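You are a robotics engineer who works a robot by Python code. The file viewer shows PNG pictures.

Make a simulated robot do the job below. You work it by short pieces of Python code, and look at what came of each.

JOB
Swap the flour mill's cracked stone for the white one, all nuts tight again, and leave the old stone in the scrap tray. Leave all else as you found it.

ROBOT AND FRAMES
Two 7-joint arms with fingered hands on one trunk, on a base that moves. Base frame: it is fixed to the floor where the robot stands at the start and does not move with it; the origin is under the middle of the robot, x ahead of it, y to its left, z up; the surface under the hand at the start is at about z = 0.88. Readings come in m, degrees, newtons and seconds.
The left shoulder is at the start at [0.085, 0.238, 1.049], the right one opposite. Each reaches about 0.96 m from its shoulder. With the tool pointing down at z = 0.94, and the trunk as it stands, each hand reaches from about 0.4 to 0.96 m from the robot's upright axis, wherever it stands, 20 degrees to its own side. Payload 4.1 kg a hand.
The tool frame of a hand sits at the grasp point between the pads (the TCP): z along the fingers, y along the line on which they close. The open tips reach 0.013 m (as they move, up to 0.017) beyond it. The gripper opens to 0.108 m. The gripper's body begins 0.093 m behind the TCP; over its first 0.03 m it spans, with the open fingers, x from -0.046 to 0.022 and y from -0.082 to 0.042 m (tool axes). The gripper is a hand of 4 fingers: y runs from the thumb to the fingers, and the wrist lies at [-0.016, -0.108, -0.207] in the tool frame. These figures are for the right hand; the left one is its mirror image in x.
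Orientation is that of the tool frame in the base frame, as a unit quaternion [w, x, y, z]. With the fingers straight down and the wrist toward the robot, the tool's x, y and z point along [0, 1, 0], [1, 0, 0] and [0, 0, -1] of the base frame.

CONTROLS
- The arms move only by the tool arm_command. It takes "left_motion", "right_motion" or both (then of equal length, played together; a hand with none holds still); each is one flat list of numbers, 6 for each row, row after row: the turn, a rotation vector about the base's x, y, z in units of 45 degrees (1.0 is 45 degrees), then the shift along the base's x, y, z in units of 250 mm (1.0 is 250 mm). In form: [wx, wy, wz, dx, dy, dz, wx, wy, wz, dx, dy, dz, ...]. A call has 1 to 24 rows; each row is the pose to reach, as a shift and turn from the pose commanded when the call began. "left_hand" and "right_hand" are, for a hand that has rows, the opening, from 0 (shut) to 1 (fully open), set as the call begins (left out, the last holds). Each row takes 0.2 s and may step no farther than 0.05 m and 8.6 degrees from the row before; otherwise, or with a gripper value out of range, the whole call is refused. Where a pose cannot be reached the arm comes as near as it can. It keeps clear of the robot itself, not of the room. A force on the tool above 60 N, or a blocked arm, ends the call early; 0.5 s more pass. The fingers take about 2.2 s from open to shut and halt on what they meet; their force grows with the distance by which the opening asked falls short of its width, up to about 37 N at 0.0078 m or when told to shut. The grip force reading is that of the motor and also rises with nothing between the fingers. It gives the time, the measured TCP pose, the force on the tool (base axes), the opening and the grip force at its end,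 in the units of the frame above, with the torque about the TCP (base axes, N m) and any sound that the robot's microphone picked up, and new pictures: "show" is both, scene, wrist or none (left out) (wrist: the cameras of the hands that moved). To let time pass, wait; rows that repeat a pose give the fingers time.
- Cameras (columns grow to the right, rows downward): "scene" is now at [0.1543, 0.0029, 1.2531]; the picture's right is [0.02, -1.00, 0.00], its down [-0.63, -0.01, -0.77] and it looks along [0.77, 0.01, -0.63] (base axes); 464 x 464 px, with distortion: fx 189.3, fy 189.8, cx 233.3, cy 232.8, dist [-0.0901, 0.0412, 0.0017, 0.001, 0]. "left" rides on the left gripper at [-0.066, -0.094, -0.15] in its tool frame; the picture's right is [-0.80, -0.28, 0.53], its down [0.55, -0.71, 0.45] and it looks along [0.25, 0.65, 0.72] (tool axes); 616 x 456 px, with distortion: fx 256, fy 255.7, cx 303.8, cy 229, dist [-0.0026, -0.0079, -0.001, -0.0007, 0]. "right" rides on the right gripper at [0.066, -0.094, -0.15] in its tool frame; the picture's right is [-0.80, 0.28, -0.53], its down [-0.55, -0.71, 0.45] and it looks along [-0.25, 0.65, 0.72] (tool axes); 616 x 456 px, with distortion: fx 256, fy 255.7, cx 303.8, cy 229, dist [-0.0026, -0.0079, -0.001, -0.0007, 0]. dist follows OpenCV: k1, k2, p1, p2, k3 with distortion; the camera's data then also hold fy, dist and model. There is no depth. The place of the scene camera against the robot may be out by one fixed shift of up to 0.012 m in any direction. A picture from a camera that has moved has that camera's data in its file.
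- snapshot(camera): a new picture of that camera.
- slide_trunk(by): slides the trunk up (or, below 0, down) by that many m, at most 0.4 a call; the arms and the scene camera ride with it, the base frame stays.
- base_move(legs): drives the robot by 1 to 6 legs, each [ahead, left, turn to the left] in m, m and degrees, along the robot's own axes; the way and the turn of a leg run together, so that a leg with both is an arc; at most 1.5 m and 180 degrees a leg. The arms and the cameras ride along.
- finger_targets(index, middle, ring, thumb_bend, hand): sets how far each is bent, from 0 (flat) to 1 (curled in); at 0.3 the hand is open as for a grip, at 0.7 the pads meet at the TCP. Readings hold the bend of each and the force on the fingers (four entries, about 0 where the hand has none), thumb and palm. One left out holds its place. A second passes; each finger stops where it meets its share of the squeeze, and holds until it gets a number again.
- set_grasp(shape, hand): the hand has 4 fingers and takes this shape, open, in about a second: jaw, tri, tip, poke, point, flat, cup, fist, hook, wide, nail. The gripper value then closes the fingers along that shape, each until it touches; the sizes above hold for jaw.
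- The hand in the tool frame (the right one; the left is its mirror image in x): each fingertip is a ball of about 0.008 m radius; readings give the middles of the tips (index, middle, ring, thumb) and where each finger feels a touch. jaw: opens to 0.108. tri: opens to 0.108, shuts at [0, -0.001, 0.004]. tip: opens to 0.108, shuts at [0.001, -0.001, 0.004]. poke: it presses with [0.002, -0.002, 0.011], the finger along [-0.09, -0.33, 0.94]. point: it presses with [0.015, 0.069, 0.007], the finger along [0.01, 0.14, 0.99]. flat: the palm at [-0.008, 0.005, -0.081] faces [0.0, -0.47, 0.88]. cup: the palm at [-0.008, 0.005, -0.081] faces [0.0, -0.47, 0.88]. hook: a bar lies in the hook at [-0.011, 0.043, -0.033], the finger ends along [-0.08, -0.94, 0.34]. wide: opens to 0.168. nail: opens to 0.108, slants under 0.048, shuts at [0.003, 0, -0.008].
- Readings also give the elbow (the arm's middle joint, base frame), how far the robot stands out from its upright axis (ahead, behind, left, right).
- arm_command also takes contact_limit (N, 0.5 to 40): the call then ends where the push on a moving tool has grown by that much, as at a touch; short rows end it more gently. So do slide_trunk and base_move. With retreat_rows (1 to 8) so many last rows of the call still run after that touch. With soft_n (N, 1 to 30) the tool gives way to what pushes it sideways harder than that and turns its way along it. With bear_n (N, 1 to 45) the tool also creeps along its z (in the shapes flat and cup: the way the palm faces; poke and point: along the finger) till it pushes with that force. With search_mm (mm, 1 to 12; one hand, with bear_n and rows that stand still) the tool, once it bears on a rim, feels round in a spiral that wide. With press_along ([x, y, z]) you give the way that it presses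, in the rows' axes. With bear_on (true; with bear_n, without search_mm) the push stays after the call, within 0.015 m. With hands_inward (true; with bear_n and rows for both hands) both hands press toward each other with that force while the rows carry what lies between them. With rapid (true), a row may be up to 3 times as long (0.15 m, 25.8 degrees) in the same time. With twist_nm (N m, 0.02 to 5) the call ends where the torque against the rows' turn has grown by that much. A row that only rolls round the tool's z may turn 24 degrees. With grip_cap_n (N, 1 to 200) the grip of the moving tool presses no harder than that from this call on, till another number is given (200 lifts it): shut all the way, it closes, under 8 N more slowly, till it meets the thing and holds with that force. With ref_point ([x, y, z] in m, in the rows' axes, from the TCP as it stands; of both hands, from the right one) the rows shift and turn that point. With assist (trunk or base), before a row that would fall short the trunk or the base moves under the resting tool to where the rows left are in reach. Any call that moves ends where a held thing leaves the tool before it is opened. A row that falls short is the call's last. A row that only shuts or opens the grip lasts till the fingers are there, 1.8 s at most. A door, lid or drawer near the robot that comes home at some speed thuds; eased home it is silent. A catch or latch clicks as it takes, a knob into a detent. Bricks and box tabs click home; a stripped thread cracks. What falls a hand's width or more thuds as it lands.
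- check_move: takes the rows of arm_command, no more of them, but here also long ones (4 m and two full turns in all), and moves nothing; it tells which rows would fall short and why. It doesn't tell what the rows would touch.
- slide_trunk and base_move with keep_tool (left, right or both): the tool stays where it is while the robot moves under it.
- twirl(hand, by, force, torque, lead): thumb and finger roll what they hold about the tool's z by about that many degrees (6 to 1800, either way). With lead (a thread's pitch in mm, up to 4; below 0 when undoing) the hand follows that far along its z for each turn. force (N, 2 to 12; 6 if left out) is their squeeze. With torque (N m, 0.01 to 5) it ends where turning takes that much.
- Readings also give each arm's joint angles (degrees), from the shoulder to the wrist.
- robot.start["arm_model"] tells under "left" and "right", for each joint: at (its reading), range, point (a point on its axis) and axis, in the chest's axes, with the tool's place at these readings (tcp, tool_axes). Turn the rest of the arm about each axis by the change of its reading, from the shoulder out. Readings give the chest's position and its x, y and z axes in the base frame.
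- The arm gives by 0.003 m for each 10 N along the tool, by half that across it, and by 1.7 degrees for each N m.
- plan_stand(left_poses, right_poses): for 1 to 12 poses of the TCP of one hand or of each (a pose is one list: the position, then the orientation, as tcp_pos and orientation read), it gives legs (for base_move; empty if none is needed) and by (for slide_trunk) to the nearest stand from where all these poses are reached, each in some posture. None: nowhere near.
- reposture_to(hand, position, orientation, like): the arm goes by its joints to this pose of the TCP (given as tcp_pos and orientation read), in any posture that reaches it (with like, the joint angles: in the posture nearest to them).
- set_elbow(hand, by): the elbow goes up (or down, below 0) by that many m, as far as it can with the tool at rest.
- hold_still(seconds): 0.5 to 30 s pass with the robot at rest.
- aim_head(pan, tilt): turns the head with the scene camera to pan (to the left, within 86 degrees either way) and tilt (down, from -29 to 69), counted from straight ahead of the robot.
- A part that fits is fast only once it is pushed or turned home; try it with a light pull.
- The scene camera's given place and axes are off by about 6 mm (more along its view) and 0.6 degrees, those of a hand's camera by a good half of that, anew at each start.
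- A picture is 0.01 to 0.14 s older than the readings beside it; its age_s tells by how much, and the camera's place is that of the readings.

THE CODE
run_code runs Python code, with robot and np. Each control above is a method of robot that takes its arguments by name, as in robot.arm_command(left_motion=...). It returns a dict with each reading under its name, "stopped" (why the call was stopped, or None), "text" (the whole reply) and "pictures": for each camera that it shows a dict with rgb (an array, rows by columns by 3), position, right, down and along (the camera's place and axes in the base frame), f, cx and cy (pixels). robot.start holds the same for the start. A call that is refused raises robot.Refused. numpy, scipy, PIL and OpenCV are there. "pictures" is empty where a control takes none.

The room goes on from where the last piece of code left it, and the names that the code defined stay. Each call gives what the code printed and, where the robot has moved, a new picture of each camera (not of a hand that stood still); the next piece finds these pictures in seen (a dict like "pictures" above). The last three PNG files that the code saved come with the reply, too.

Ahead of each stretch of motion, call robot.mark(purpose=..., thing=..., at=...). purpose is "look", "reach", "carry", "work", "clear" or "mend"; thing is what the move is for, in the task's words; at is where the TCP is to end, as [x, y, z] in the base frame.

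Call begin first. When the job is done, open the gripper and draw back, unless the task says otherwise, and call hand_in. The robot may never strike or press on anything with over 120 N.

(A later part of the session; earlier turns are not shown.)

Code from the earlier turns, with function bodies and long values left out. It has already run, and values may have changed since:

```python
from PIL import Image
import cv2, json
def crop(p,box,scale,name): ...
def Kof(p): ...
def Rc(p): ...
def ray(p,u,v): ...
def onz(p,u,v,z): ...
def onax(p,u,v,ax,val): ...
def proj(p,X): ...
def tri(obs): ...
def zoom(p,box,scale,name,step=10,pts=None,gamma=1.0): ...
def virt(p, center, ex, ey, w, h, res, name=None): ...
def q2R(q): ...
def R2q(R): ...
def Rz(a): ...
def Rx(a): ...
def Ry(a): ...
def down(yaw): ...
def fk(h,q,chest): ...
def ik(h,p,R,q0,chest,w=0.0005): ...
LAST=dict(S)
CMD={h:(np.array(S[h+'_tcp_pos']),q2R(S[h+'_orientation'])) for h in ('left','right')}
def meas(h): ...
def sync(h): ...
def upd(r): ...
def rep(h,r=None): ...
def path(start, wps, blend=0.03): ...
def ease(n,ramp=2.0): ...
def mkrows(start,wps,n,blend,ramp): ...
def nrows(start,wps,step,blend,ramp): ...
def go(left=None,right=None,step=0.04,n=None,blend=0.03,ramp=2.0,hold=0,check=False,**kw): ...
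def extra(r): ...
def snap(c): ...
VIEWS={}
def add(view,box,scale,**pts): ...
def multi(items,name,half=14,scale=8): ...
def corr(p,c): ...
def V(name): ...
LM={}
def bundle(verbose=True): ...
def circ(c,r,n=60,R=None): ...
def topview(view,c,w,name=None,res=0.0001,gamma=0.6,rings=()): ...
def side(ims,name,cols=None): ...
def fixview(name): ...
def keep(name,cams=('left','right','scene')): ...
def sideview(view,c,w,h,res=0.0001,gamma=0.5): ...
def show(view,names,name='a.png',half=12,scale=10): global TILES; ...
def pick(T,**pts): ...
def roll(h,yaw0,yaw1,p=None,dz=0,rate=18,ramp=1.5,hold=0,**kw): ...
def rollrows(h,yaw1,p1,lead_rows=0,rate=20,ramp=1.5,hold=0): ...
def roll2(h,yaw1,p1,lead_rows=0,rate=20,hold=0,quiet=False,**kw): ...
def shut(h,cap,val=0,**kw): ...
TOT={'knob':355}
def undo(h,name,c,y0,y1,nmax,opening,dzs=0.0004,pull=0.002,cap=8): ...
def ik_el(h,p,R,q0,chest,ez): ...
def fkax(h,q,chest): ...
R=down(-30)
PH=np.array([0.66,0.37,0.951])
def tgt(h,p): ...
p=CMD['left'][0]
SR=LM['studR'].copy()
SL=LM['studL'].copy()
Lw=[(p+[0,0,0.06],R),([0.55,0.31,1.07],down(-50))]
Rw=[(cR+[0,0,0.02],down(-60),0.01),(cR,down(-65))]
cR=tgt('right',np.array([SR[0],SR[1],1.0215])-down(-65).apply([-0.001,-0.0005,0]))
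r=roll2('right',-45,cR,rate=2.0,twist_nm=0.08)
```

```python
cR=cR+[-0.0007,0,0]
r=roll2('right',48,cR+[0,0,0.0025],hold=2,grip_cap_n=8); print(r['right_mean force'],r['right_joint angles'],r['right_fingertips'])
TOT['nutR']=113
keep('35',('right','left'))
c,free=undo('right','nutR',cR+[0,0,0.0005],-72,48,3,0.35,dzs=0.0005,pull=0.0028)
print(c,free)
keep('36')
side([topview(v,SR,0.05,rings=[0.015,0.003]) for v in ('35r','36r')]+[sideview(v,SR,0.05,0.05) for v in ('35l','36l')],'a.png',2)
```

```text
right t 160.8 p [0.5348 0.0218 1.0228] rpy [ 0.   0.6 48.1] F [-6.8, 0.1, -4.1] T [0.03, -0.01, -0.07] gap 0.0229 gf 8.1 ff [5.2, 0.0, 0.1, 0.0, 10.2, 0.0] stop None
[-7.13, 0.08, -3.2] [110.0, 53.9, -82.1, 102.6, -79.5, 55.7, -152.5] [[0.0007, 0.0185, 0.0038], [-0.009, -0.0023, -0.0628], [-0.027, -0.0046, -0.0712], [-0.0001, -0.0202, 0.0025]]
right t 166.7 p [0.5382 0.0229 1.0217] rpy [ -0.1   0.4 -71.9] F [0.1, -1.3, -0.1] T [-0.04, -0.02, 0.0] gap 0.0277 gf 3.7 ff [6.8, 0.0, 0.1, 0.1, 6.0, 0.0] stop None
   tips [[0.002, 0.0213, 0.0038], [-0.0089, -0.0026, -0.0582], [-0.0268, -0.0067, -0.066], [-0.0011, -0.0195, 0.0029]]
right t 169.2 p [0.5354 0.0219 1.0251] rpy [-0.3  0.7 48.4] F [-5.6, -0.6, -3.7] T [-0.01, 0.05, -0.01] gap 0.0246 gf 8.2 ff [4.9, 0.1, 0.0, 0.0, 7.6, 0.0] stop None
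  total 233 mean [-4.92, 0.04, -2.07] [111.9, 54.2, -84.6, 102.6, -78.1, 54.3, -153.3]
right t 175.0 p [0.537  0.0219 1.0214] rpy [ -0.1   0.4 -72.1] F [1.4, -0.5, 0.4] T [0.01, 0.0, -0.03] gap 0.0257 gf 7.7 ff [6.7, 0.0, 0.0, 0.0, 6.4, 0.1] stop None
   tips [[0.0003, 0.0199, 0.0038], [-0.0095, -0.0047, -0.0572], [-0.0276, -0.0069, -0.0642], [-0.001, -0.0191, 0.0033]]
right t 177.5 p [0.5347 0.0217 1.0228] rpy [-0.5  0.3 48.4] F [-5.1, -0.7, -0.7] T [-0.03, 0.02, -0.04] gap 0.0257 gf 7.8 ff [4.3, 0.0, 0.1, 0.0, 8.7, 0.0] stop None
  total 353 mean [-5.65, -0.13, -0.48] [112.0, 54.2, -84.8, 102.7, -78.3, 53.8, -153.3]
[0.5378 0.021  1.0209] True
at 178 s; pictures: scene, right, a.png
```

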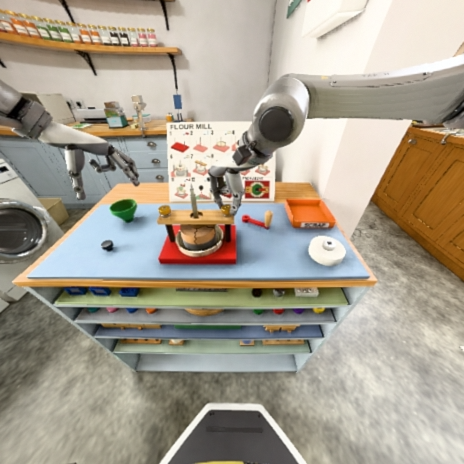

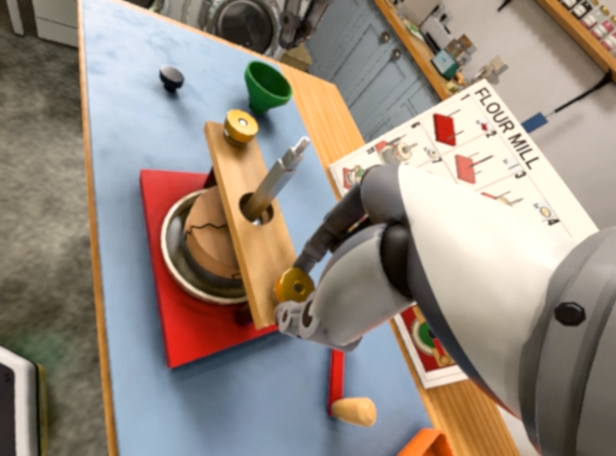

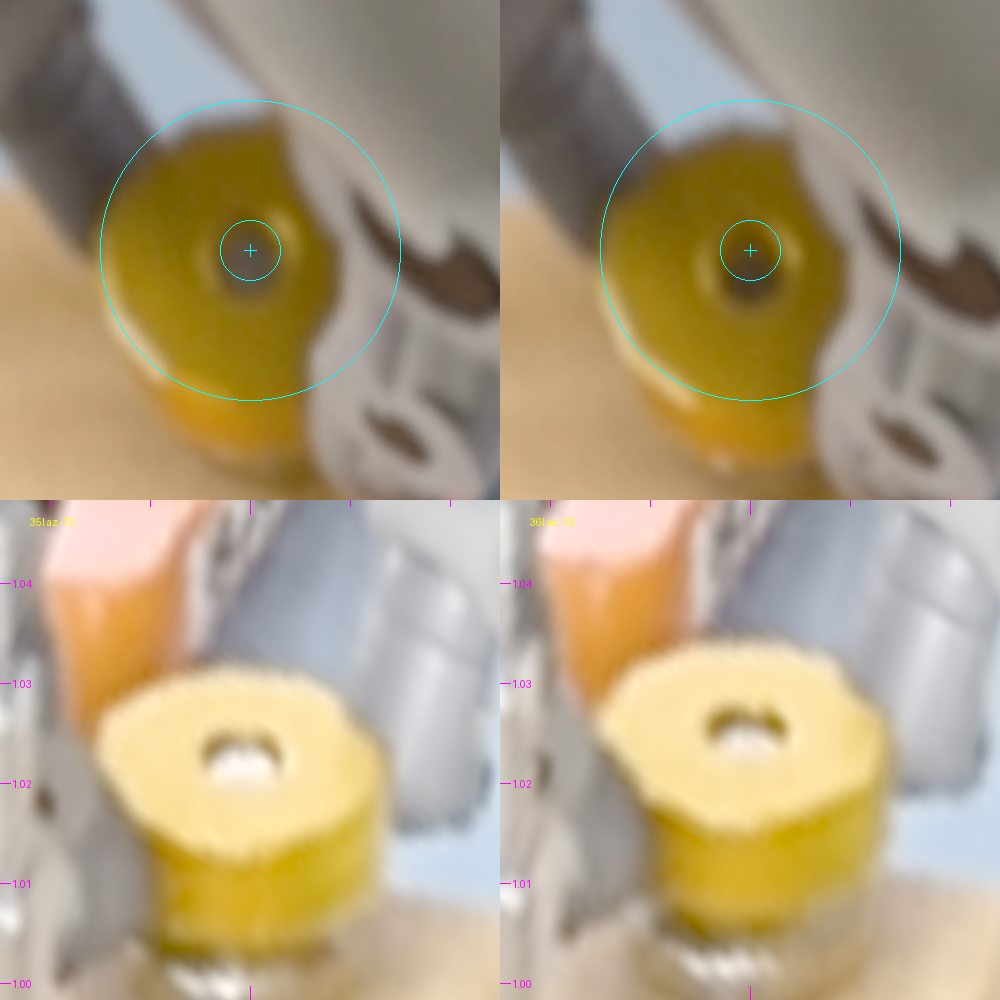

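```python
p=CMD['right'][0]
r=go(right=[(p+[-0.002,0,0.0],down(48))],n=1)
p=CMD['right'][0]
r=go(right=[(p+[0,0,0.006],down(48))],n=2,ramp=1,contact_limit=3.5); print(r['right_fingertips'])
keep('37')
side([sideview(v,SR,0.05,0.05) for v in ('36l','37l')],'a.png',2)
```

```text
right t 178.2 p [0.5343 0.022  1.0227] rpy [-0.4  0.3 48.3] F [-2.2, -1.7, 0.1] T [0.02, 0.02, -0.02] gap 0.0259 gf 7.9 ff [5.6, 0.0, 0.0, 0.1, 7.8, 0.1] stop None
right t 179.3 p [0.5353 0.0229 1.0234] rpy [-0.4  0.2 48.2] F [-0.7, -1.0, -0.2] T [0.03, 0.02, 0.0] gap 0.0261 gf 8.3 ff [5.3, 0.1, 0.0, 0.0, 7.4, 0.0] stop stopped in row 2 (right hand): the force on the tool changed by as much as was asked; the commanded pose now lies on the row's line, as far along as the tool got
[[0.0012, 0.019, 0.0042], [-0.0085, -0.0032, -0.0642], [-0.0268, -0.0036, -0.0705], [-0.0014, -0.0214, 0.0024]]
at 179 s; pictures: scene, a.png
```

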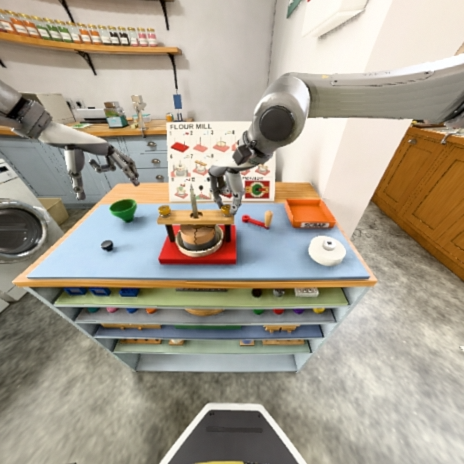

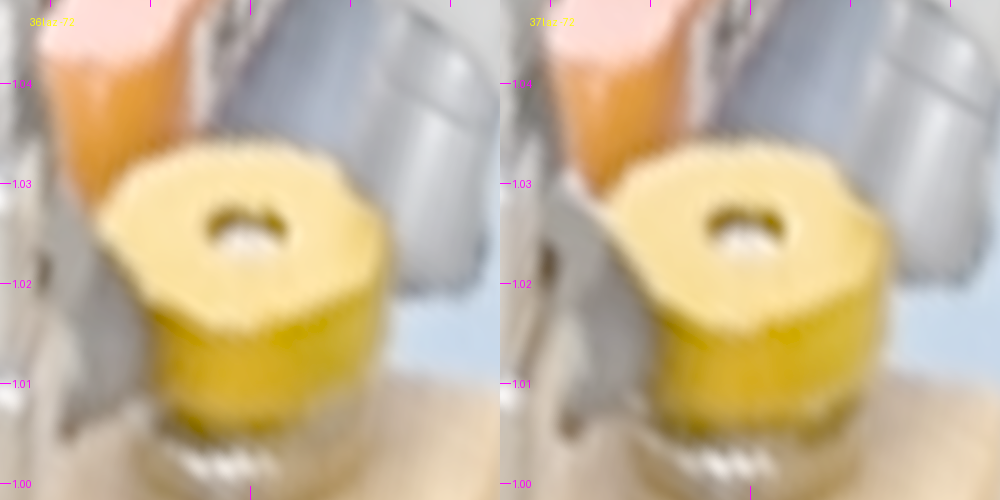

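```python
c=np.array([0.535,0.0225,1.024])
c,free=undo('right','nutR',c,-72,48,3,0.35,dzs=0.0011,pull=0.0038)
print(c,free)
keep('38')
side([sideview(v,SR+[0,0,0.005],0.05,0.05) for v in ('37l','38l')],'a.png',2)
```

```text
right t 183.9 p [0.5362 0.0225 1.026 ] rpy [  0.3   0.3 -71.9] F [-1.5, -0.4, 0.2] T [-0.01, -0.02, 0.0] gap 0.0297 gf 4.4 ff [2.4, 0.0, 0.0, 0.1, 3.0, 0.0] stop None
   tips [[0.0, 0.0215, 0.0038], [-0.0094, -0.0039, -0.0564], [-0.0268, -0.0083, -0.064], [-0.0014, -0.0197, 0.0031]]
right t 186.4 p [0.5348 0.0212 1.0286] rpy [ 0.4  0.2 47.9] F [-2.1, -0.2, -1.9] T [0.03, -0.03, -0.05] gap 0.0238 gf 7.9 ff [5.8, 0.0, 0.0, 0.0, 7.0, 0.0] stop None
  total 473 mean [-2.8, -0.42, -2.34] [112.1, 54.8, -84.4, 102.8, -77.6, 54.1, -153.1]
right t 191.2 p [0.5346 0.0226 1.0276] rpy [  0.5   0.3 -72.1] F [-0.6, -2.8, -0.7] T [0.0, -0.02, -0.05] gap 0.0236 gf 8.3 ff [7.6, 0.0, 0.0, 0.0, 6.5, 0.0] stop None
   tips [[0.0015, 0.0203, 0.0053], [-0.0091, -0.0039, -0.0569], [-0.0264, -0.0069, -0.0656], [-0.0009, -0.0184, 0.0035]]
right t 193.7 p [0.5349 0.0204 1.0292] rpy [ 0.1 -0.1 47.8] F [1.7, -1.5, -3.9] T [-0.01, 0.0, -0.07] gap 0.0227 gf 8.0 ff [7.2, 0.0, 0.0, 0.1, 6.0, 0.0] stop None
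  total 593 mean [2.03, -1.63, -4.18] [112.3, 54.9, -84.5, 103.0, -77.9, 53.9, -152.7]
right t 198.7 p [0.536  0.0213 1.0278] rpy [  0.3  -0.1 -72.2] F [-0.2, -0.4, 0.3] T [0.0, 0.02, -0.01] gap 0.026 gf 4.0 ff [3.4, 0.0, 0.0, 0.0, 2.6, 0.0] stop None
   tips [[-0.0004, 0.0209, 0.004], [-0.009, -0.003, -0.0546], [-0.0274, -0.0072, -0.0635], [-0.0007, -0.0211, 0.0032]]
right t 201.2 p [0.5364 0.0216 1.0357] rpy [ 0.1 -0.2 48.4] F [1.0, 0.5, 4.9] T [0.03, 0.03, -0.04] gap 0.0207 gf 8.1 ff [6.7, 0.0, 0.1, 0.0, 5.8, 0.0] stop None
  total 713 mean [-0.04, 0.38, 5.12] [111.8, 54.7, -83.2, 102.2, -77.6, 54.9, -153.9]
[0.535  0.0225 1.0273] True
at 201 s; pictures: scene, right, a.png
```

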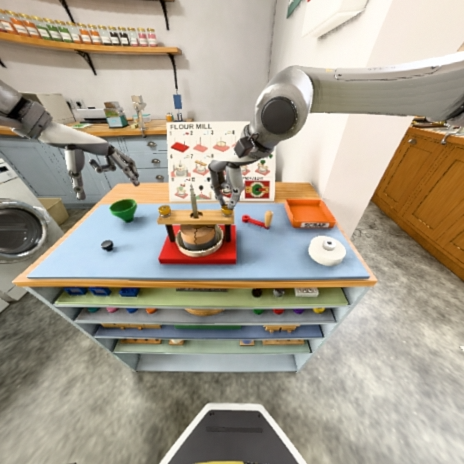

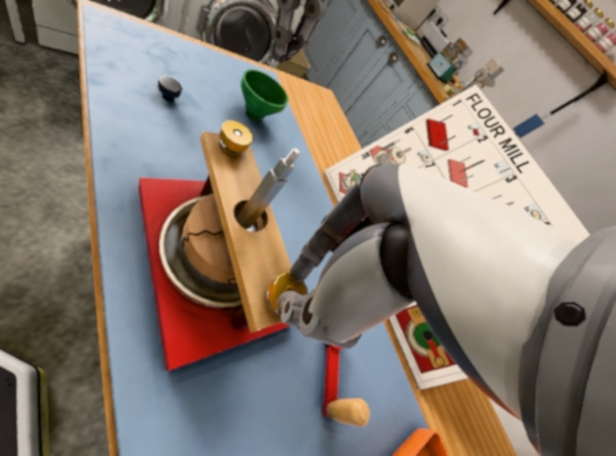

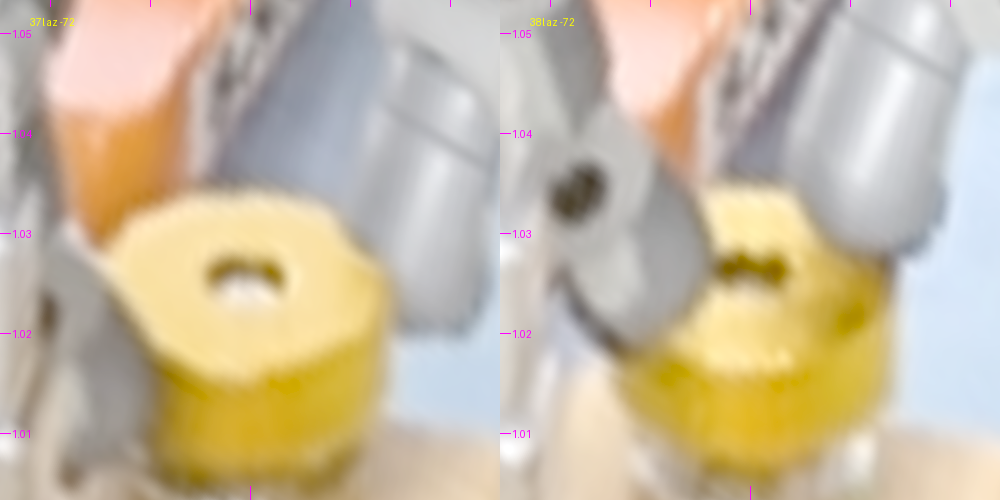

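```python
ims=[]
for v in ('32l','35l','36l','37l','38l'):
    zoom(VIEWS[v],(370,40,440,130),5,'t.png',10); ims.append(Image.open('t.png').copy())
side(ims,'a.png')
def shift(a,b,box):
    A=cv2.cvtColor(VIEWS[a]['rgb'],cv2.COLOR_RGB2GRAY).astype(np.float32)[box[1]:box[3],box[0]:box[2]];B=cv2.cvtColor(VIEWS[b]['rgb'],cv2.COLOR_RGB2GRAY).astype(np.float32)[box[1]:box[3],box[0]:box[2]]
    W=np.eye(2,3,dtype=np.float32)
    cc,W=cv2.findTransformECC(A,B,W,cv2.MOTION_TRANSLATION,(3,100,1e-5),None,1); return np.round(W[:,2],2),round(cc,3)
for v in ('35l','36l','37l','38l'):
    print(v,'sheet',shift('32l',v,(200,80,310,150)),'base FL',shift('32l',v,(455,225,485,255)),'base BL',shift('32l',v,(345,222,372,250)),'base FR',shift('32l',v,(465,98,490,120)),'nutL',shift('32l',v,(362,155,402,195)))
```

```text
35l sheet (array([-0.05,  0.31], dtype=float32), 0.987) base FL (array([-0.23,  0.03], dtype=float32), 0.969) base BL (array([-0.17,  0.15], dtype=float32), 0.974) base FR (array([-0.36,  0.91], dtype=float32), 0.979) nutL (array([-0.32,  0.44], dtype=float32), 0.843)
36l sheet (array([-0.08,  0.3 ], dtype=float32), 0.991) base FL (array([-0.26,  0.05], dtype=float32), 0.967) base BL (array([-0.17,  0.16], dtype=float32), 0.978) base FR (array([-0.5 ,  0.62], dtype=float32), 0.917) nutL (array([-0.35,  0.35], dtype=float32), 0.849)
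37l sheet (array([-0.05,  0.19], dtype=float32), 0.994) base FL (array([0.07, 0.04], dtype=float32), 0.982) base BL (array([-0.1 ,  0.17], dtype=float32), 0.978) base FR (array([-0.65,  0.53], dtype=float32), 0.982) nutL (array([-0.14,  0.28], dtype=float32), 0.921)
38l sheet (array([-0.1 ,  0.13], dtype=float32), 0.993) base FL (array([-0.31,  0.03], dtype=float32), 0.966) base BL (array([-0.14,  0.06], dtype=float32), 0.985) base FR (array([-0.52,  0.73], dtype=float32), 0.982) nutL (array([-0.24,  0.22], dtype=float32), 0.941)
at 201 s; pictures: t.png, a.png
```

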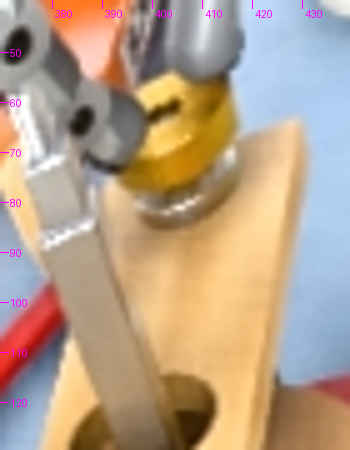

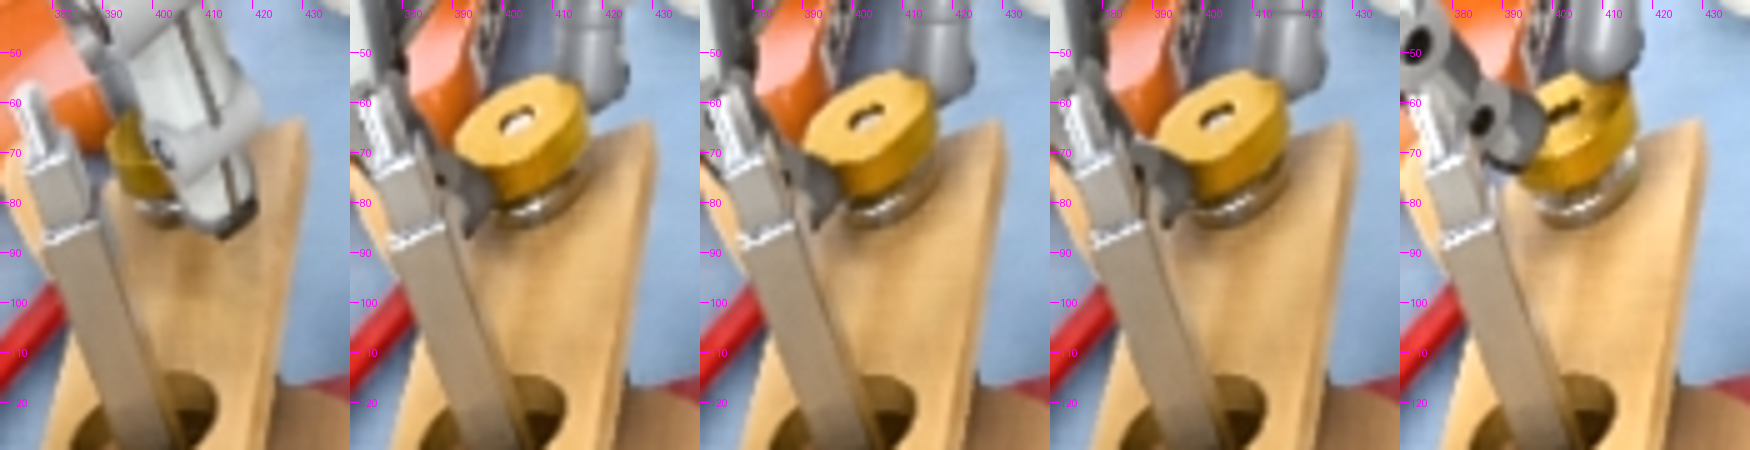

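```python
def undo(h,name,c,y0,y1,nmax,opening,dzs=0.0005,pull=0.0025,cap=8):
    for i in range(nmax):
        roll2(h,y0,c,lead_rows=1,quiet=True,**{h+'_hand':opening})
        r0=shut(h,cap)
        r=roll2(h,y1,c+[0,0,pull],hold=2); TOT[name]+=y1-y0
        F=r[h+'_mean force']; print('  total',TOT[name],'mean',F); 
        if 'sound' in r['text']: extra(r)
        c=c+[0,0,dzs]
        if r['stopped'] or F[2]>-1.0: return c,True
    return c,False
c=np.array([0.535,0.0225,1.0218])
c,free=undo('right','nutR',c,-72,48,4,0.35,dzs=0.0005,pull=0.003)
print(c,free)
keep('39')
ims=[]
for v in ('35l','38l','39l'):
    zoom(VIEWS[v],(370,40,440,100),7,'t.png',10); ims.append(Image.open('t.png').copy())
side(ims,'a.png')
```

```text
right t 206.2 p [0.535  0.0216 1.0228] rpy [  0.4   0.1 -71.9] F [-0.4, 0.5, -0.1] T [-0.01, -0.02, -0.02] gap 0.0259 gf 8.1 ff [6.8, 0.0, 0.0, 0.1, 7.0, 0.0] stop None
   tips [[-0.0006, 0.0203, 0.0039], [-0.0091, -0.004, -0.0568], [-0.0266, -0.008, -0.0654], [-0.0006, -0.0206, 0.0029]]
right t 208.7 p [0.5349 0.0207 1.0253] rpy [ 0.3 -0.  48.1] F [-0.9, -3.8, -3.4] T [0.02, 0.0, -0.02] gap 0.0252 gf 8.1 ff [5.1, 0.0, 0.0, 0.0, 7.5, 0.0] stop None
  total 833 mean [-1.0, -2.62, -2.83]
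right t 213.8 p [0.5356 0.0212 1.0231] rpy [  0.3   0.2 -71.9] F [-0.3, -0.9, 0.2] T [-0.02, -0.01, -0.03] gap 0.026 gf 4.4 ff [4.9, 0.1, 0.0, 0.0, 4.1, 0.1] stop None
   tips [[-0.0005, 0.021, 0.0054], [-0.0084, -0.0038, -0.053], [-0.0264, -0.0068, -0.0611], [-0.001, -0.02, 0.0032]]
right t 216.3 p [0.5357 0.0216 1.0264] rpy [ 0.2  0.3 47.9] F [-0.2, -2.5, -4.1] T [0.05, -0.02, -0.01] gap 0.0254 gf 7.9 ff [5.4, 0.0, 0.0, 0.1, 7.3, 0.0] stop None
  total 953 mean [0.63, -2.27, -4.15]
right t 221.9 p [0.5351 0.0215 1.0242] rpy [  0.4   0.1 -72.2] F [0.4, -2.5, 0.4] T [-0.07, -0.03, 0.0] gap 0.0249 gf 8.6 ff [8.0, 0.0, 0.0, 0.0, 5.9, 0.1] stop None
   tips [[0.0011, 0.0206, 0.004], [-0.0094, -0.004, -0.0563], [-0.0267, -0.008, -0.0649], [-0.0007, -0.0196, 0.0027]]
right t 224.4 p [0.5349 0.0202 1.0261] rpy [ 0.4  0.  48.2] F [3.0, -1.5, -3.8] T [-0.01, 0.0, -0.03] gap 0.0231 gf 7.7 ff [6.6, 0.1, 0.1, 0.0, 6.0, 0.0] stop None
  total 1073 mean [2.33, -1.45, -4.72]
right t 229.6 p [0.5349 0.0224 1.0258] rpy [  0.2   0.1 -72.1] F [-1.1, -1.3, 2.0] T [-0.04, 0.04, 0.0] gap 0.0226 gf 4.6 ff [4.3, 0.1, 0.0, 0.0, 3.4, 0.0] stop None
   tips [[0.0003, 0.0209, 0.0052], [-0.0086, -0.0038, -0.056], [-0.0271, -0.0072, -0.0647], [-0.0004, -0.0206, 0.0023]]
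right t 232.1 p [0.5339 0.0224 1.0282] rpy [ 0.5  0.1 48.1] F [-0.4, -0.5, -0.5] T [-0.06, -0.02, 0.02] gap 0.0244 gf 3.7 ff [3.0, 0.0, 0.1, 0.1, 3.7, 0.1] stop None
  total 1193 mean [-0.14, -0.81, -0.1]
[0.535  0.0225 1.0238] True
at 232 s; pictures: scene, right, t.png, a.png
```

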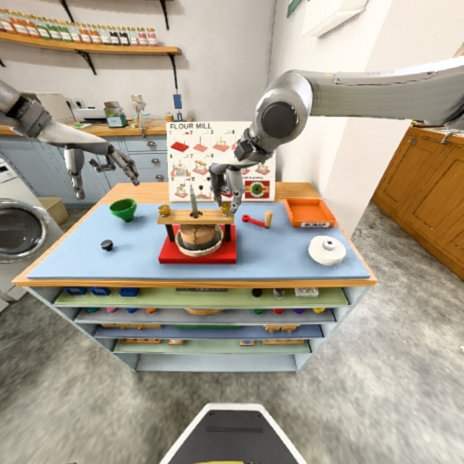

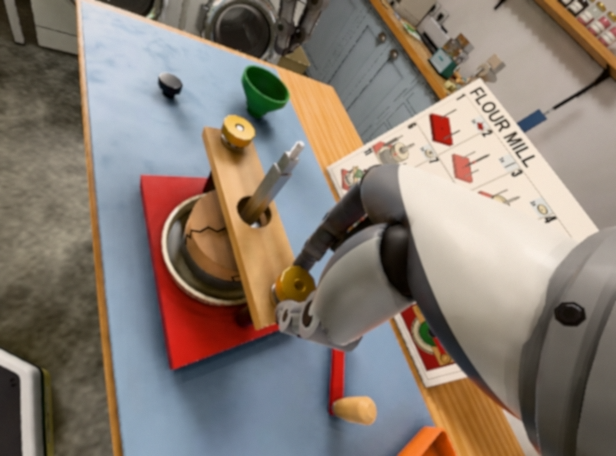

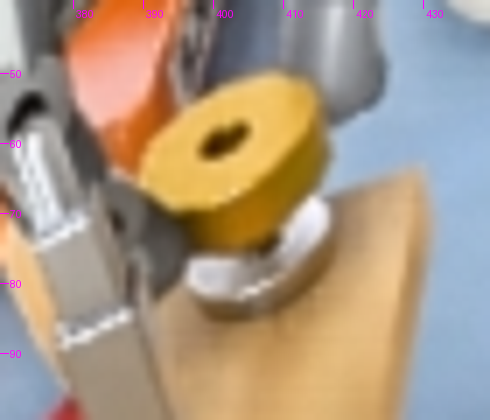

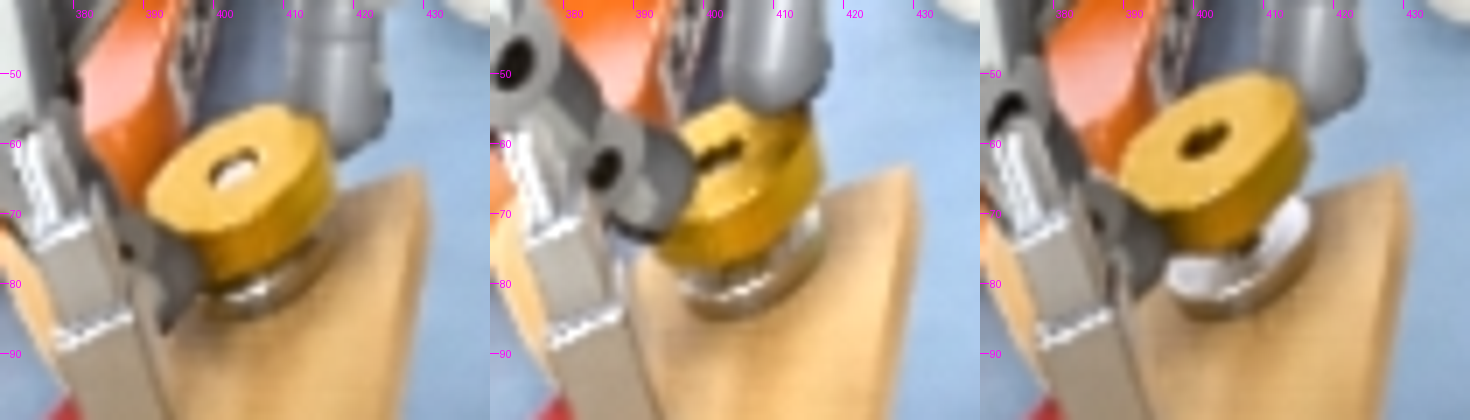

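```python
PNR=np.array([0.49,-0.075,0.905])
robot.mark(purpose='carry',thing='right nut: off its stud and onto the mat',at=[float(x) for x in PNR])
p=CMD['right'][0]
r=go(right=[(p+[0,0,0.024],down(48))],n=5,contact_limit=3.5,right_hand=0,grip_cap_n=7); print(r['right_fingertips'])
keep('40')
zoom(VIEWS['40l'],(365,20,445,100),9,'a.png',10)
side([sideview(v,SR+[0,0,0.01],0.06,0.08) for v in ('40l','40r','40s')],'b.png')
```

```text
right t 233.9 p [0.5344 0.0212 1.052 ] rpy [ 0.6  0.1 47.9] F [0.2, 0.6, -0.4] T [-0.02, 0.01, -0.01] gap 0.0246 gf 7.3 ff [6.0, 0.1, 0.0, 0.0, 6.0, 0.0] stop None
[[0.0011, 0.0204, 0.0034], [-0.0094, -0.0027, -0.0618], [-0.0272, -0.005, -0.0694], [-0.0009, -0.0194, 0.0034]]
at 234 s; pictures: scene, right, a.png, b.png
```

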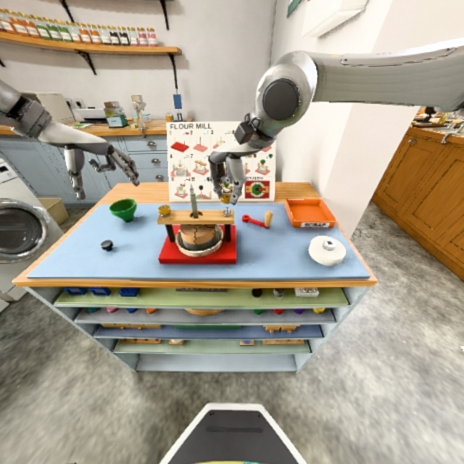

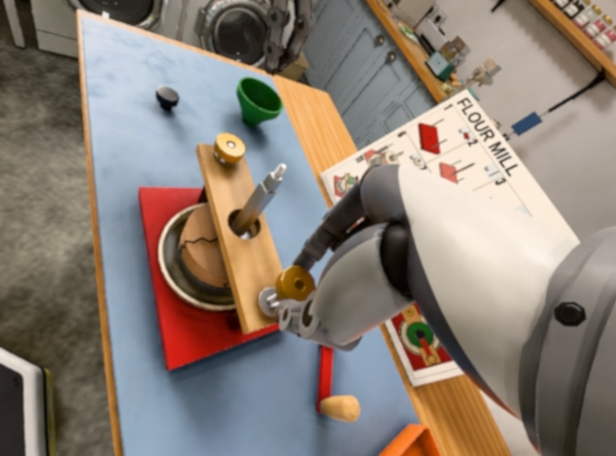

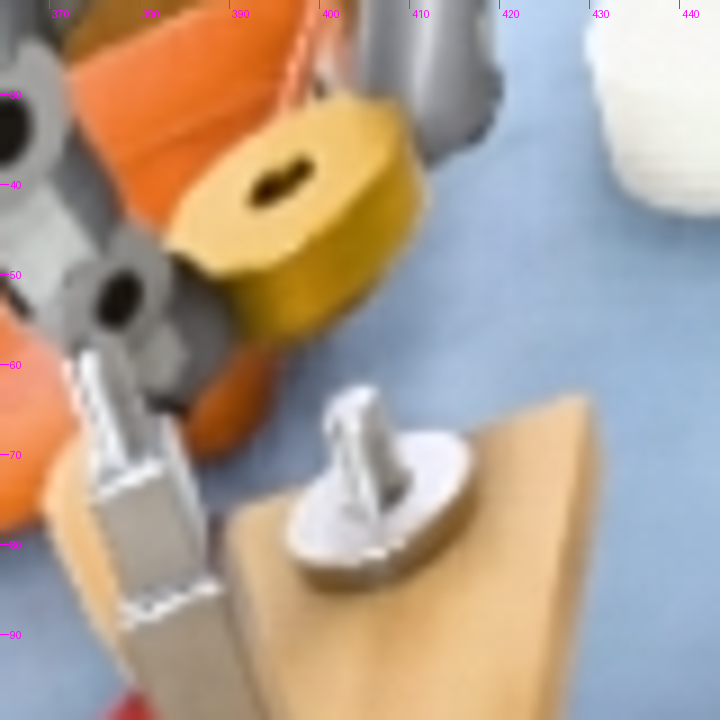

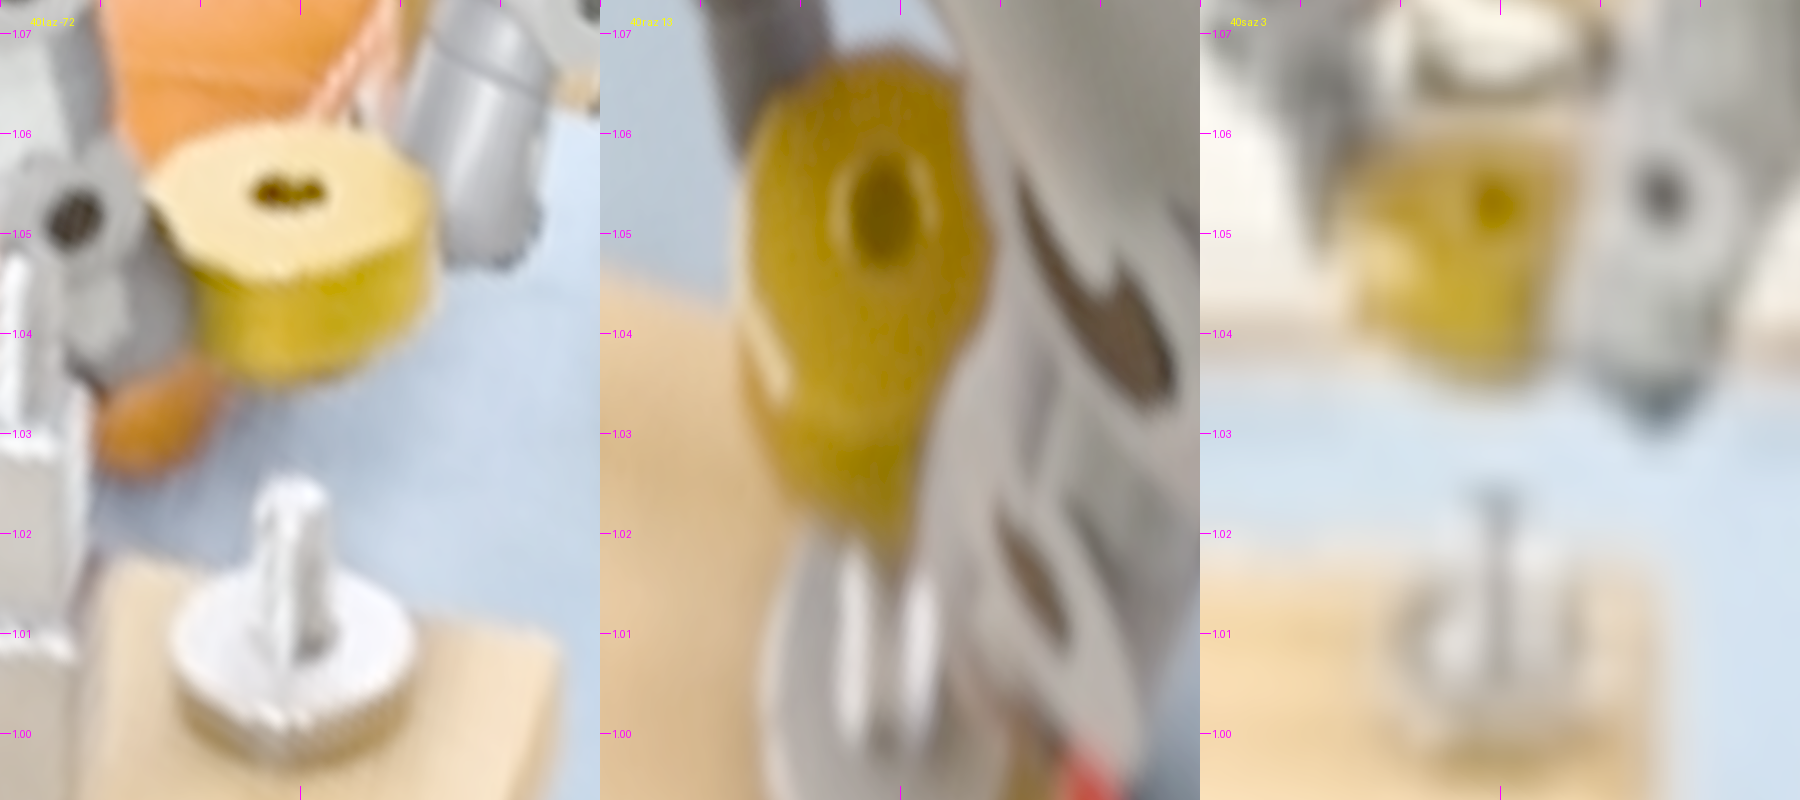

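```python
upd(robot.set_grasp(shape='tip',hand='left'))
Rw=[([0.52,-0.04,1.055],down(35),0.03),(tgt('right',PNR+[0,0,0.06]),down(15)),(tgt('right',PNR+[0,0,0.012]),down(15))]
Lw=[([0.54,0.23,1.07],down(-90)),(tgt('left',[SL[0],SL[1],1.05]),down(-125))]
r=go(Lw,Rw,left_hand=0.42); print(r['left_joint angles'],r['right_joint angles'],r['right_fingertips'])
keep('41')
p=CMD['right'][0]
r=go(right=[(p+[0,0,-0.018],down(15))],n=6,ramp=1,contact_limit=2); print(r['right_fingertips'],r.get('right_touch'))
keep('42',('right','scene'))
side([topview('41l',SL,0.05,rings=[0.0135,0.003]),sideview('42s',[0.49,-0.075,0.905],0.06,0.05)],'a.png')
```

```text
left t 238.7 p [0.532  0.1765 1.0491] rpy [   0.1   -0.3 -124.7] F [-0.4, -0.2, -0.3] T [-0.01, 0.0, -0.02] gap 0.0443 gf 0.0 ff [0.0, 0.0, 0.1, 0.0, 0.1, 0.1] stop None
right t 238.7 p [ 0.4916 -0.0746  0.9169] rpy [ 0.1  0.4 15.1] F [-0.2, -0.7, -1.3] T [0.02, -0.03, 0.05] gap 0.0249 gf 3.3 ff [2.5, 0.0, 0.0, 0.1, 2.6, 0.0] stop None
[103.6, 68.3, -73.4, 98.0, 148.8, -87.4, -67.4] [113.4, 60.7, -94.3, 126.4, -105.4, 62.3, -97.8] [[0.0, 0.0211, 0.0053], [-0.0091, -0.0043, -0.058], [-0.0267, -0.0062, -0.066], [-0.0005, -0.0202, 0.0029]]
right t 240.2 p [ 0.4915 -0.075   0.9056] rpy [ 0.1  0.2 15.1] F [-0.2, -0.6, 0.0] T [-0.01, 0.0, 0.01] gap 0.0244 gf 4.2 ff [3.4, 0.0, 0.0, 0.0, 3.2, 0.0] stop stopped in row 5 (right hand): the force on the tool changed by as much as was asked; the commanded pose now lies on the row's line, as far along as the tool got
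[[-0.0003, 0.0198, 0.0049], [-0.0086, -0.0049, -0.0591], [-0.0276, -0.0061, -0.0667], [-0.0005, -0.0202, 0.0029]] [[-0.0017, 0.0155, 0.0045], None, None, [-0.0002, -0.0134, 0.003]]
at 240 s; pictures: scene, right, left, a.png
```

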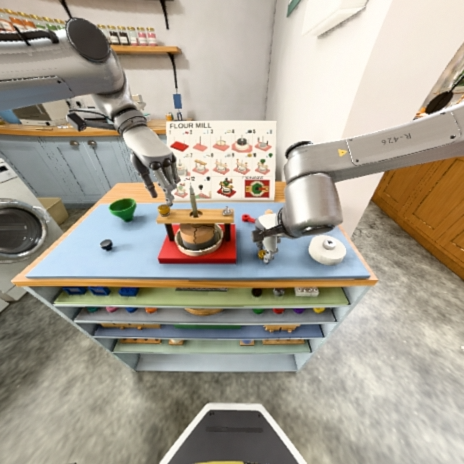

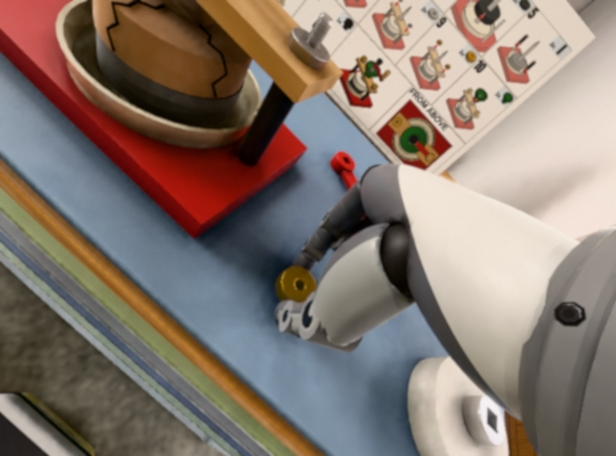

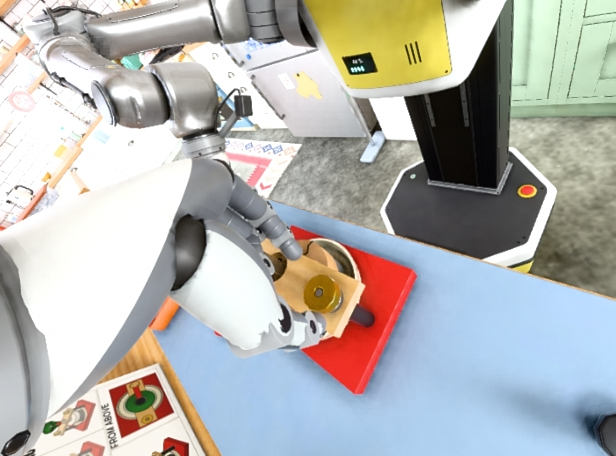

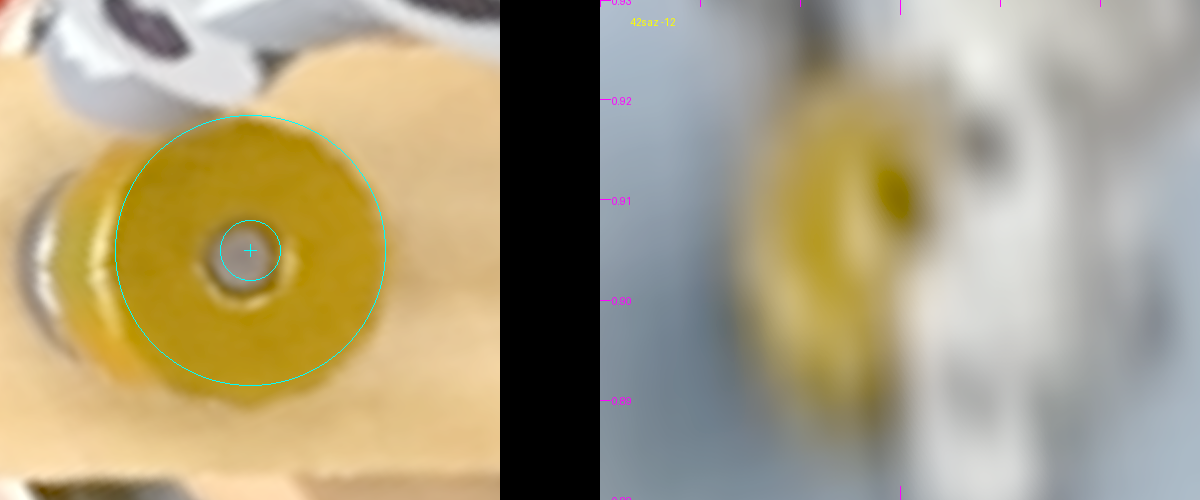

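```python
robot.mark(purpose='clear',thing='right nut',at=[0.50,-0.10,1.03])
NUTR1=meas('right')
r=upd(robot.arm_command(right_motion=[0.]*6,right_hand=0.42)); rep('right')
keep('43',('right',))
robot.mark(purpose='reach',thing='left nut',at=[0.533,0.1765,1.0215])
SLe=np.array([0.5328,0.1768,1.021])
cL=tgt('left',SLe)
p=CMD['right'][0]
r=go([(cL,down(-128))],[(p+[0,0,0.05],down(15)),([0.50,-0.10,1.03],down(35))],left_hand=0.38)
keep('44')
side([topview('44l',SL,0.05,rings=[0.0135,0.003]),topview('43r',[0.4915,-0.075,0.906],0.05,rings=[0.0135,0.003]),sideview('44r',SL,0.07,0.07,res=0.00014)],'a.png')
```

```text
right t 242.4 p [ 0.4917 -0.0746  0.9052] rpy [ 0.1  0.2 15.1] F [-0.2, -0.9, 0.9] T [0.04, -0.05, -0.03] gap 0.0447 gf 0.1 ff [1.6, 0.1, 0.0, 0.0, 0.0, 0.0] stop None
left t 244.1 p [0.5334 0.1758 1.0213] rpy [   0.1   -0.4 -127.2] F [0.5, -0.2, 0.6] T [0.02, 0.02, 0.03] gap 0.0414 gf 0.0 ff [0.0, 0.0, 0.1, 0.1, 0.0, 0.1] stop None
right t 244.1 p [ 0.4985 -0.0991  1.0305] rpy [ 0.3 -0.3 35. ] F [-0.6, 0.4, -0.1] T [0.03, -0.04, -0.02] gap 0.0439 gf 0.2 ff [0.1, 0.0, 0.0, 0.0, 0.0, 0.0] stop None
at 244 s; pictures: scene, right, left, a.png
```

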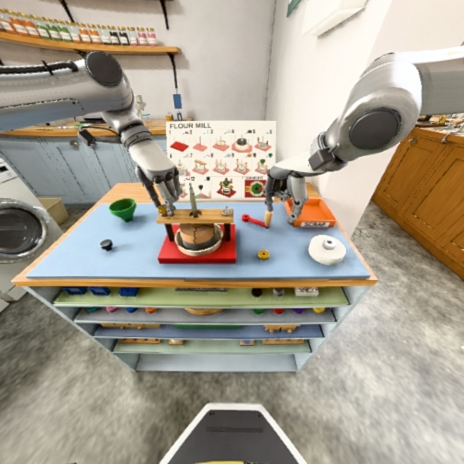

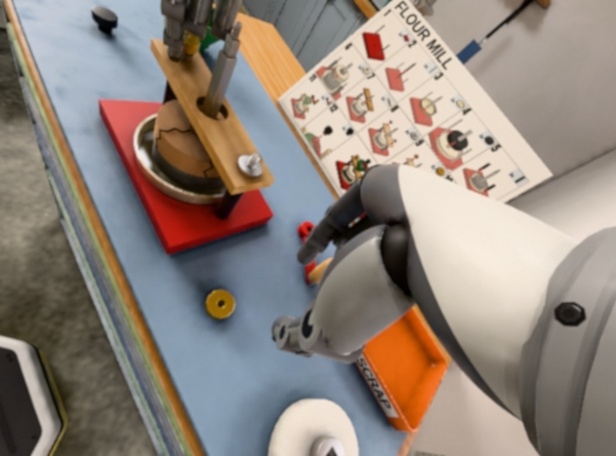

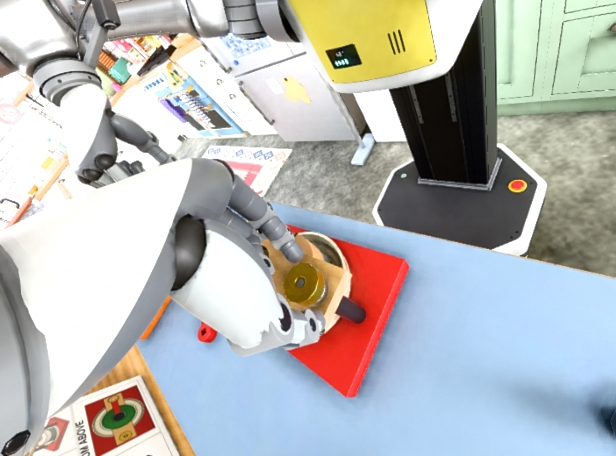

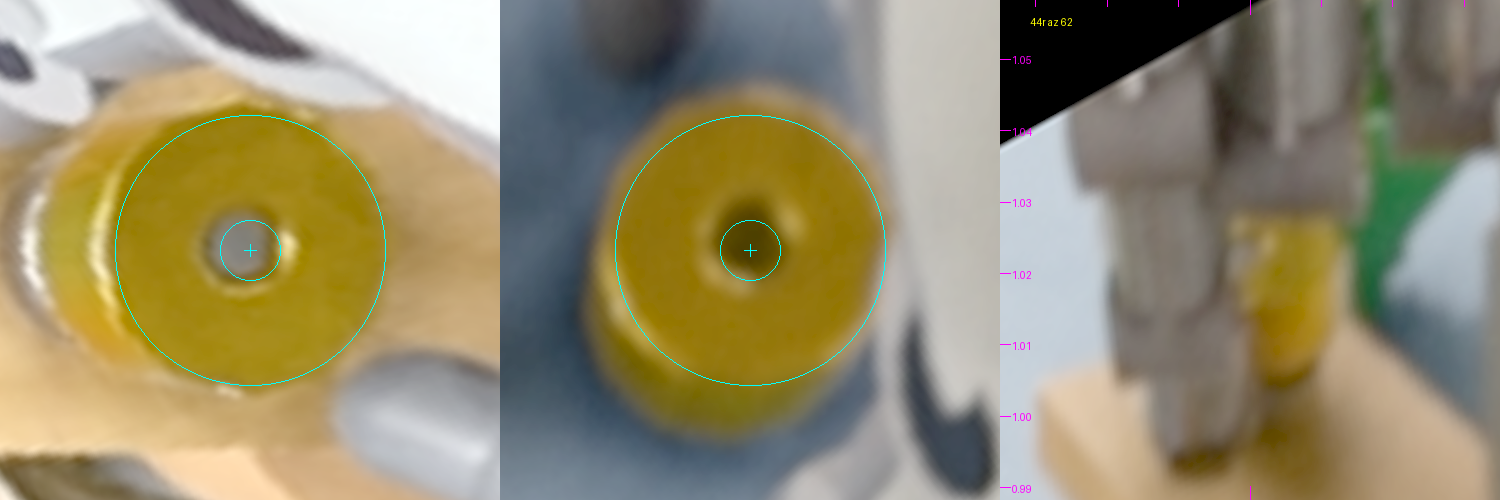

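```python
robot.mark(purpose='work',thing='left nut: undo it',at=[0.533,0.1765,1.0215])
def shut(h,cap,val=0,**kw):
    r=upd(robot.arm_command(**{h+'_motion':[0.]*6,h+'_hand':val},grip_cap_n=cap,**kw)); rep(h); print('   tips',r[h+'_fingertips']); return r
shut('left',9)
r=roll2('left',-112,cL,rate=3,twist_nm=0.04); extra(r); print(r['left_fingertips'])
```

```text
left t 245.6 p [0.5337 0.1759 1.021 ] rpy [   0.1   -0.4 -127.8] F [0.7, 0.6, 0.2] T [-0.02, 0.0, 0.03] gap 0.0248 gf 9.3 ff [7.2, 0.1, 0.0, 0.0, 8.1, 0.0] stop None
   tips [[-0.0009, 0.019, 0.0032], [0.0094, -0.0039, -0.0559], [0.0272, -0.0074, -0.0647], [0.0013, -0.022, 0.003]]
left t 247.4 p [0.5338 0.1757 1.0207] rpy [  -0.1   -0.2 -117.5] F [-1.2, -1.1, -0.6] T [-0.06, 0.04, -0.01] gap 0.0255 gf 8.2 ff [7.6, 0.0, 0.0, 0.1, 6.8, 0.0] stop stopped in row 5 (left hand): the torque grew by the amount asked; the commanded pose is now the measured one
left joints allow a turn about the tool's z of: [130.0, -250.0]
stopped in row 5 (left hand): the torque grew by the amount asked; the commanded pose is now the measured one
[[-0.0009, 0.019, 0.0032], [0.0094, -0.0029, -0.0628], [0.0272, -0.0051, -0.0712], [0.0009, -0.0211, 0.0026]]
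at 247 s; pictures: scene, left
```

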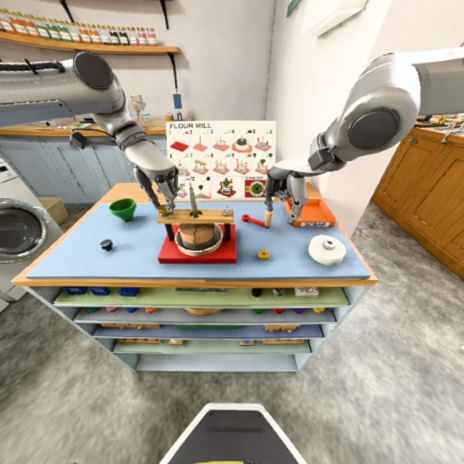

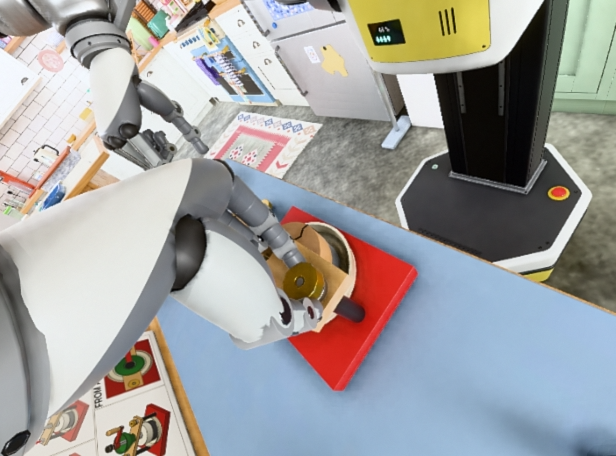

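```python
c=np.array([0.5335,0.1762,1.0207])
r=roll2('left',22,c+[0,0,0.0006],grip_cap_n=8); print(r['left_joint angles']); TOT['nutL']=150
def strokes(h,name,c,y0,y1,n,opening,dz,cap=8,**kw):
    for i in range(n):
        roll2(h,y0,c,lead_rows=1,quiet=True,**{h+'_hand':opening})
        shut(h,cap)
        c=c+[0,0,dz]
        r=roll2(h,y1,c,**kw); TOT[name]+=y1-y0
        if 'sound' in r['text'] or r['stopped']: extra(r); break
    print('total',TOT[name]); return c
c=strokes('left','nutL',c+[0,0,0.0006],-132,22,3,0.35,0.0006)
keep('45')
side([topview('45l',SL,0.05,rings=[0.0135,0.003]),sideview('45r',SL,0.07,0.07,res=0.00014)],'a.png')
```

```text
left t 249.9 p [0.5337 0.176  1.0212] rpy [-0.3 -0.  22.4] F [2.2, 1.4, 1.0] T [0.02, -0.05, 0.01] gap 0.0253 gf 8.6 ff [8.0, 0.1, 0.0, 0.0, 4.9, 0.0] stop None
[127.2, 70.7, -102.7, 138.8, 83.4, -80.9, 113.8]
left t 254.5 p [0.5335 0.1756 1.0206] rpy [   0.     0.  -131.4] F [-1.1, -1.1, -0.3] T [0.0, 0.01, -0.06] gap 0.0287 gf 7.8 ff [6.0, 0.0, 0.1, 0.1, 5.2, 0.1] stop None
   tips [[-0.0006, 0.0192, 0.0042], [0.0091, -0.004, -0.0528], [0.0264, -0.0068, -0.0623], [0.0013, -0.0223, 0.0028]]
left t 257.1 p [0.5322 0.1774 1.0224] rpy [-0.3 -0.  22.4] F [3.1, -0.9, -0.7] T [0.0, 0.0, 0.01] gap 0.0266 gf 7.8 ff [8.2, 0.1, 0.1, 0.0, 5.0, 0.0] stop None
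left t 262.8 p [0.5315 0.1765 1.0221] rpy [   0.2   -0.2 -131.3] F [0.1, -0.3, 0.7] T [0.01, 0.04, 0.02] gap 0.022 gf 7.6 ff [7.8, 0.0, 0.0, 0.1, 6.9, 0.1] stop None
   tips [[0.0003, 0.0191, 0.0036], [0.0087, -0.003, -0.0627], [0.0266, -0.0051, -0.0706], [0.0011, -0.0191, 0.0027]]
left t 265.2 p [0.5341 0.1778 1.0223] rpy [-0.1 -0.1 22.8] F [3.3, -2.8, 0.0] T [-0.02, -0.03, -0.03] gap 0.0225 gf 7.7 ff [8.6, 0.0, 0.0, 0.0, 7.4, 0.0] stop None
left t 270.6 p [0.5333 0.1767 1.0223] rpy [  -0.2   -0.1 -131.5] F [-0.2, -1.2, -0.4] T [-0.06, 0.03, 0.04] gap 0.0241 gf 8.0 ff [8.1, 0.1, 0.1, 0.1, 6.6, 0.0] stop None
   tips [[-0.0004, 0.0198, 0.0052], [0.009, -0.0041, -0.0561], [0.0267, -0.0077, -0.0653], [0.0005, -0.0207, 0.0028]]
left t 273.1 p [0.5338 0.1757 1.0234] rpy [-0.3  0.1 22.4] F [3.4, 0.7, 0.6] T [0.03, -0.05, 0.0] gap 0.0237 gf 8.5 ff [8.3, 0.1, 0.0, 0.1, 5.1, 0.0] stop None
total 612
at 273 s; pictures: scene, left, a.png
```

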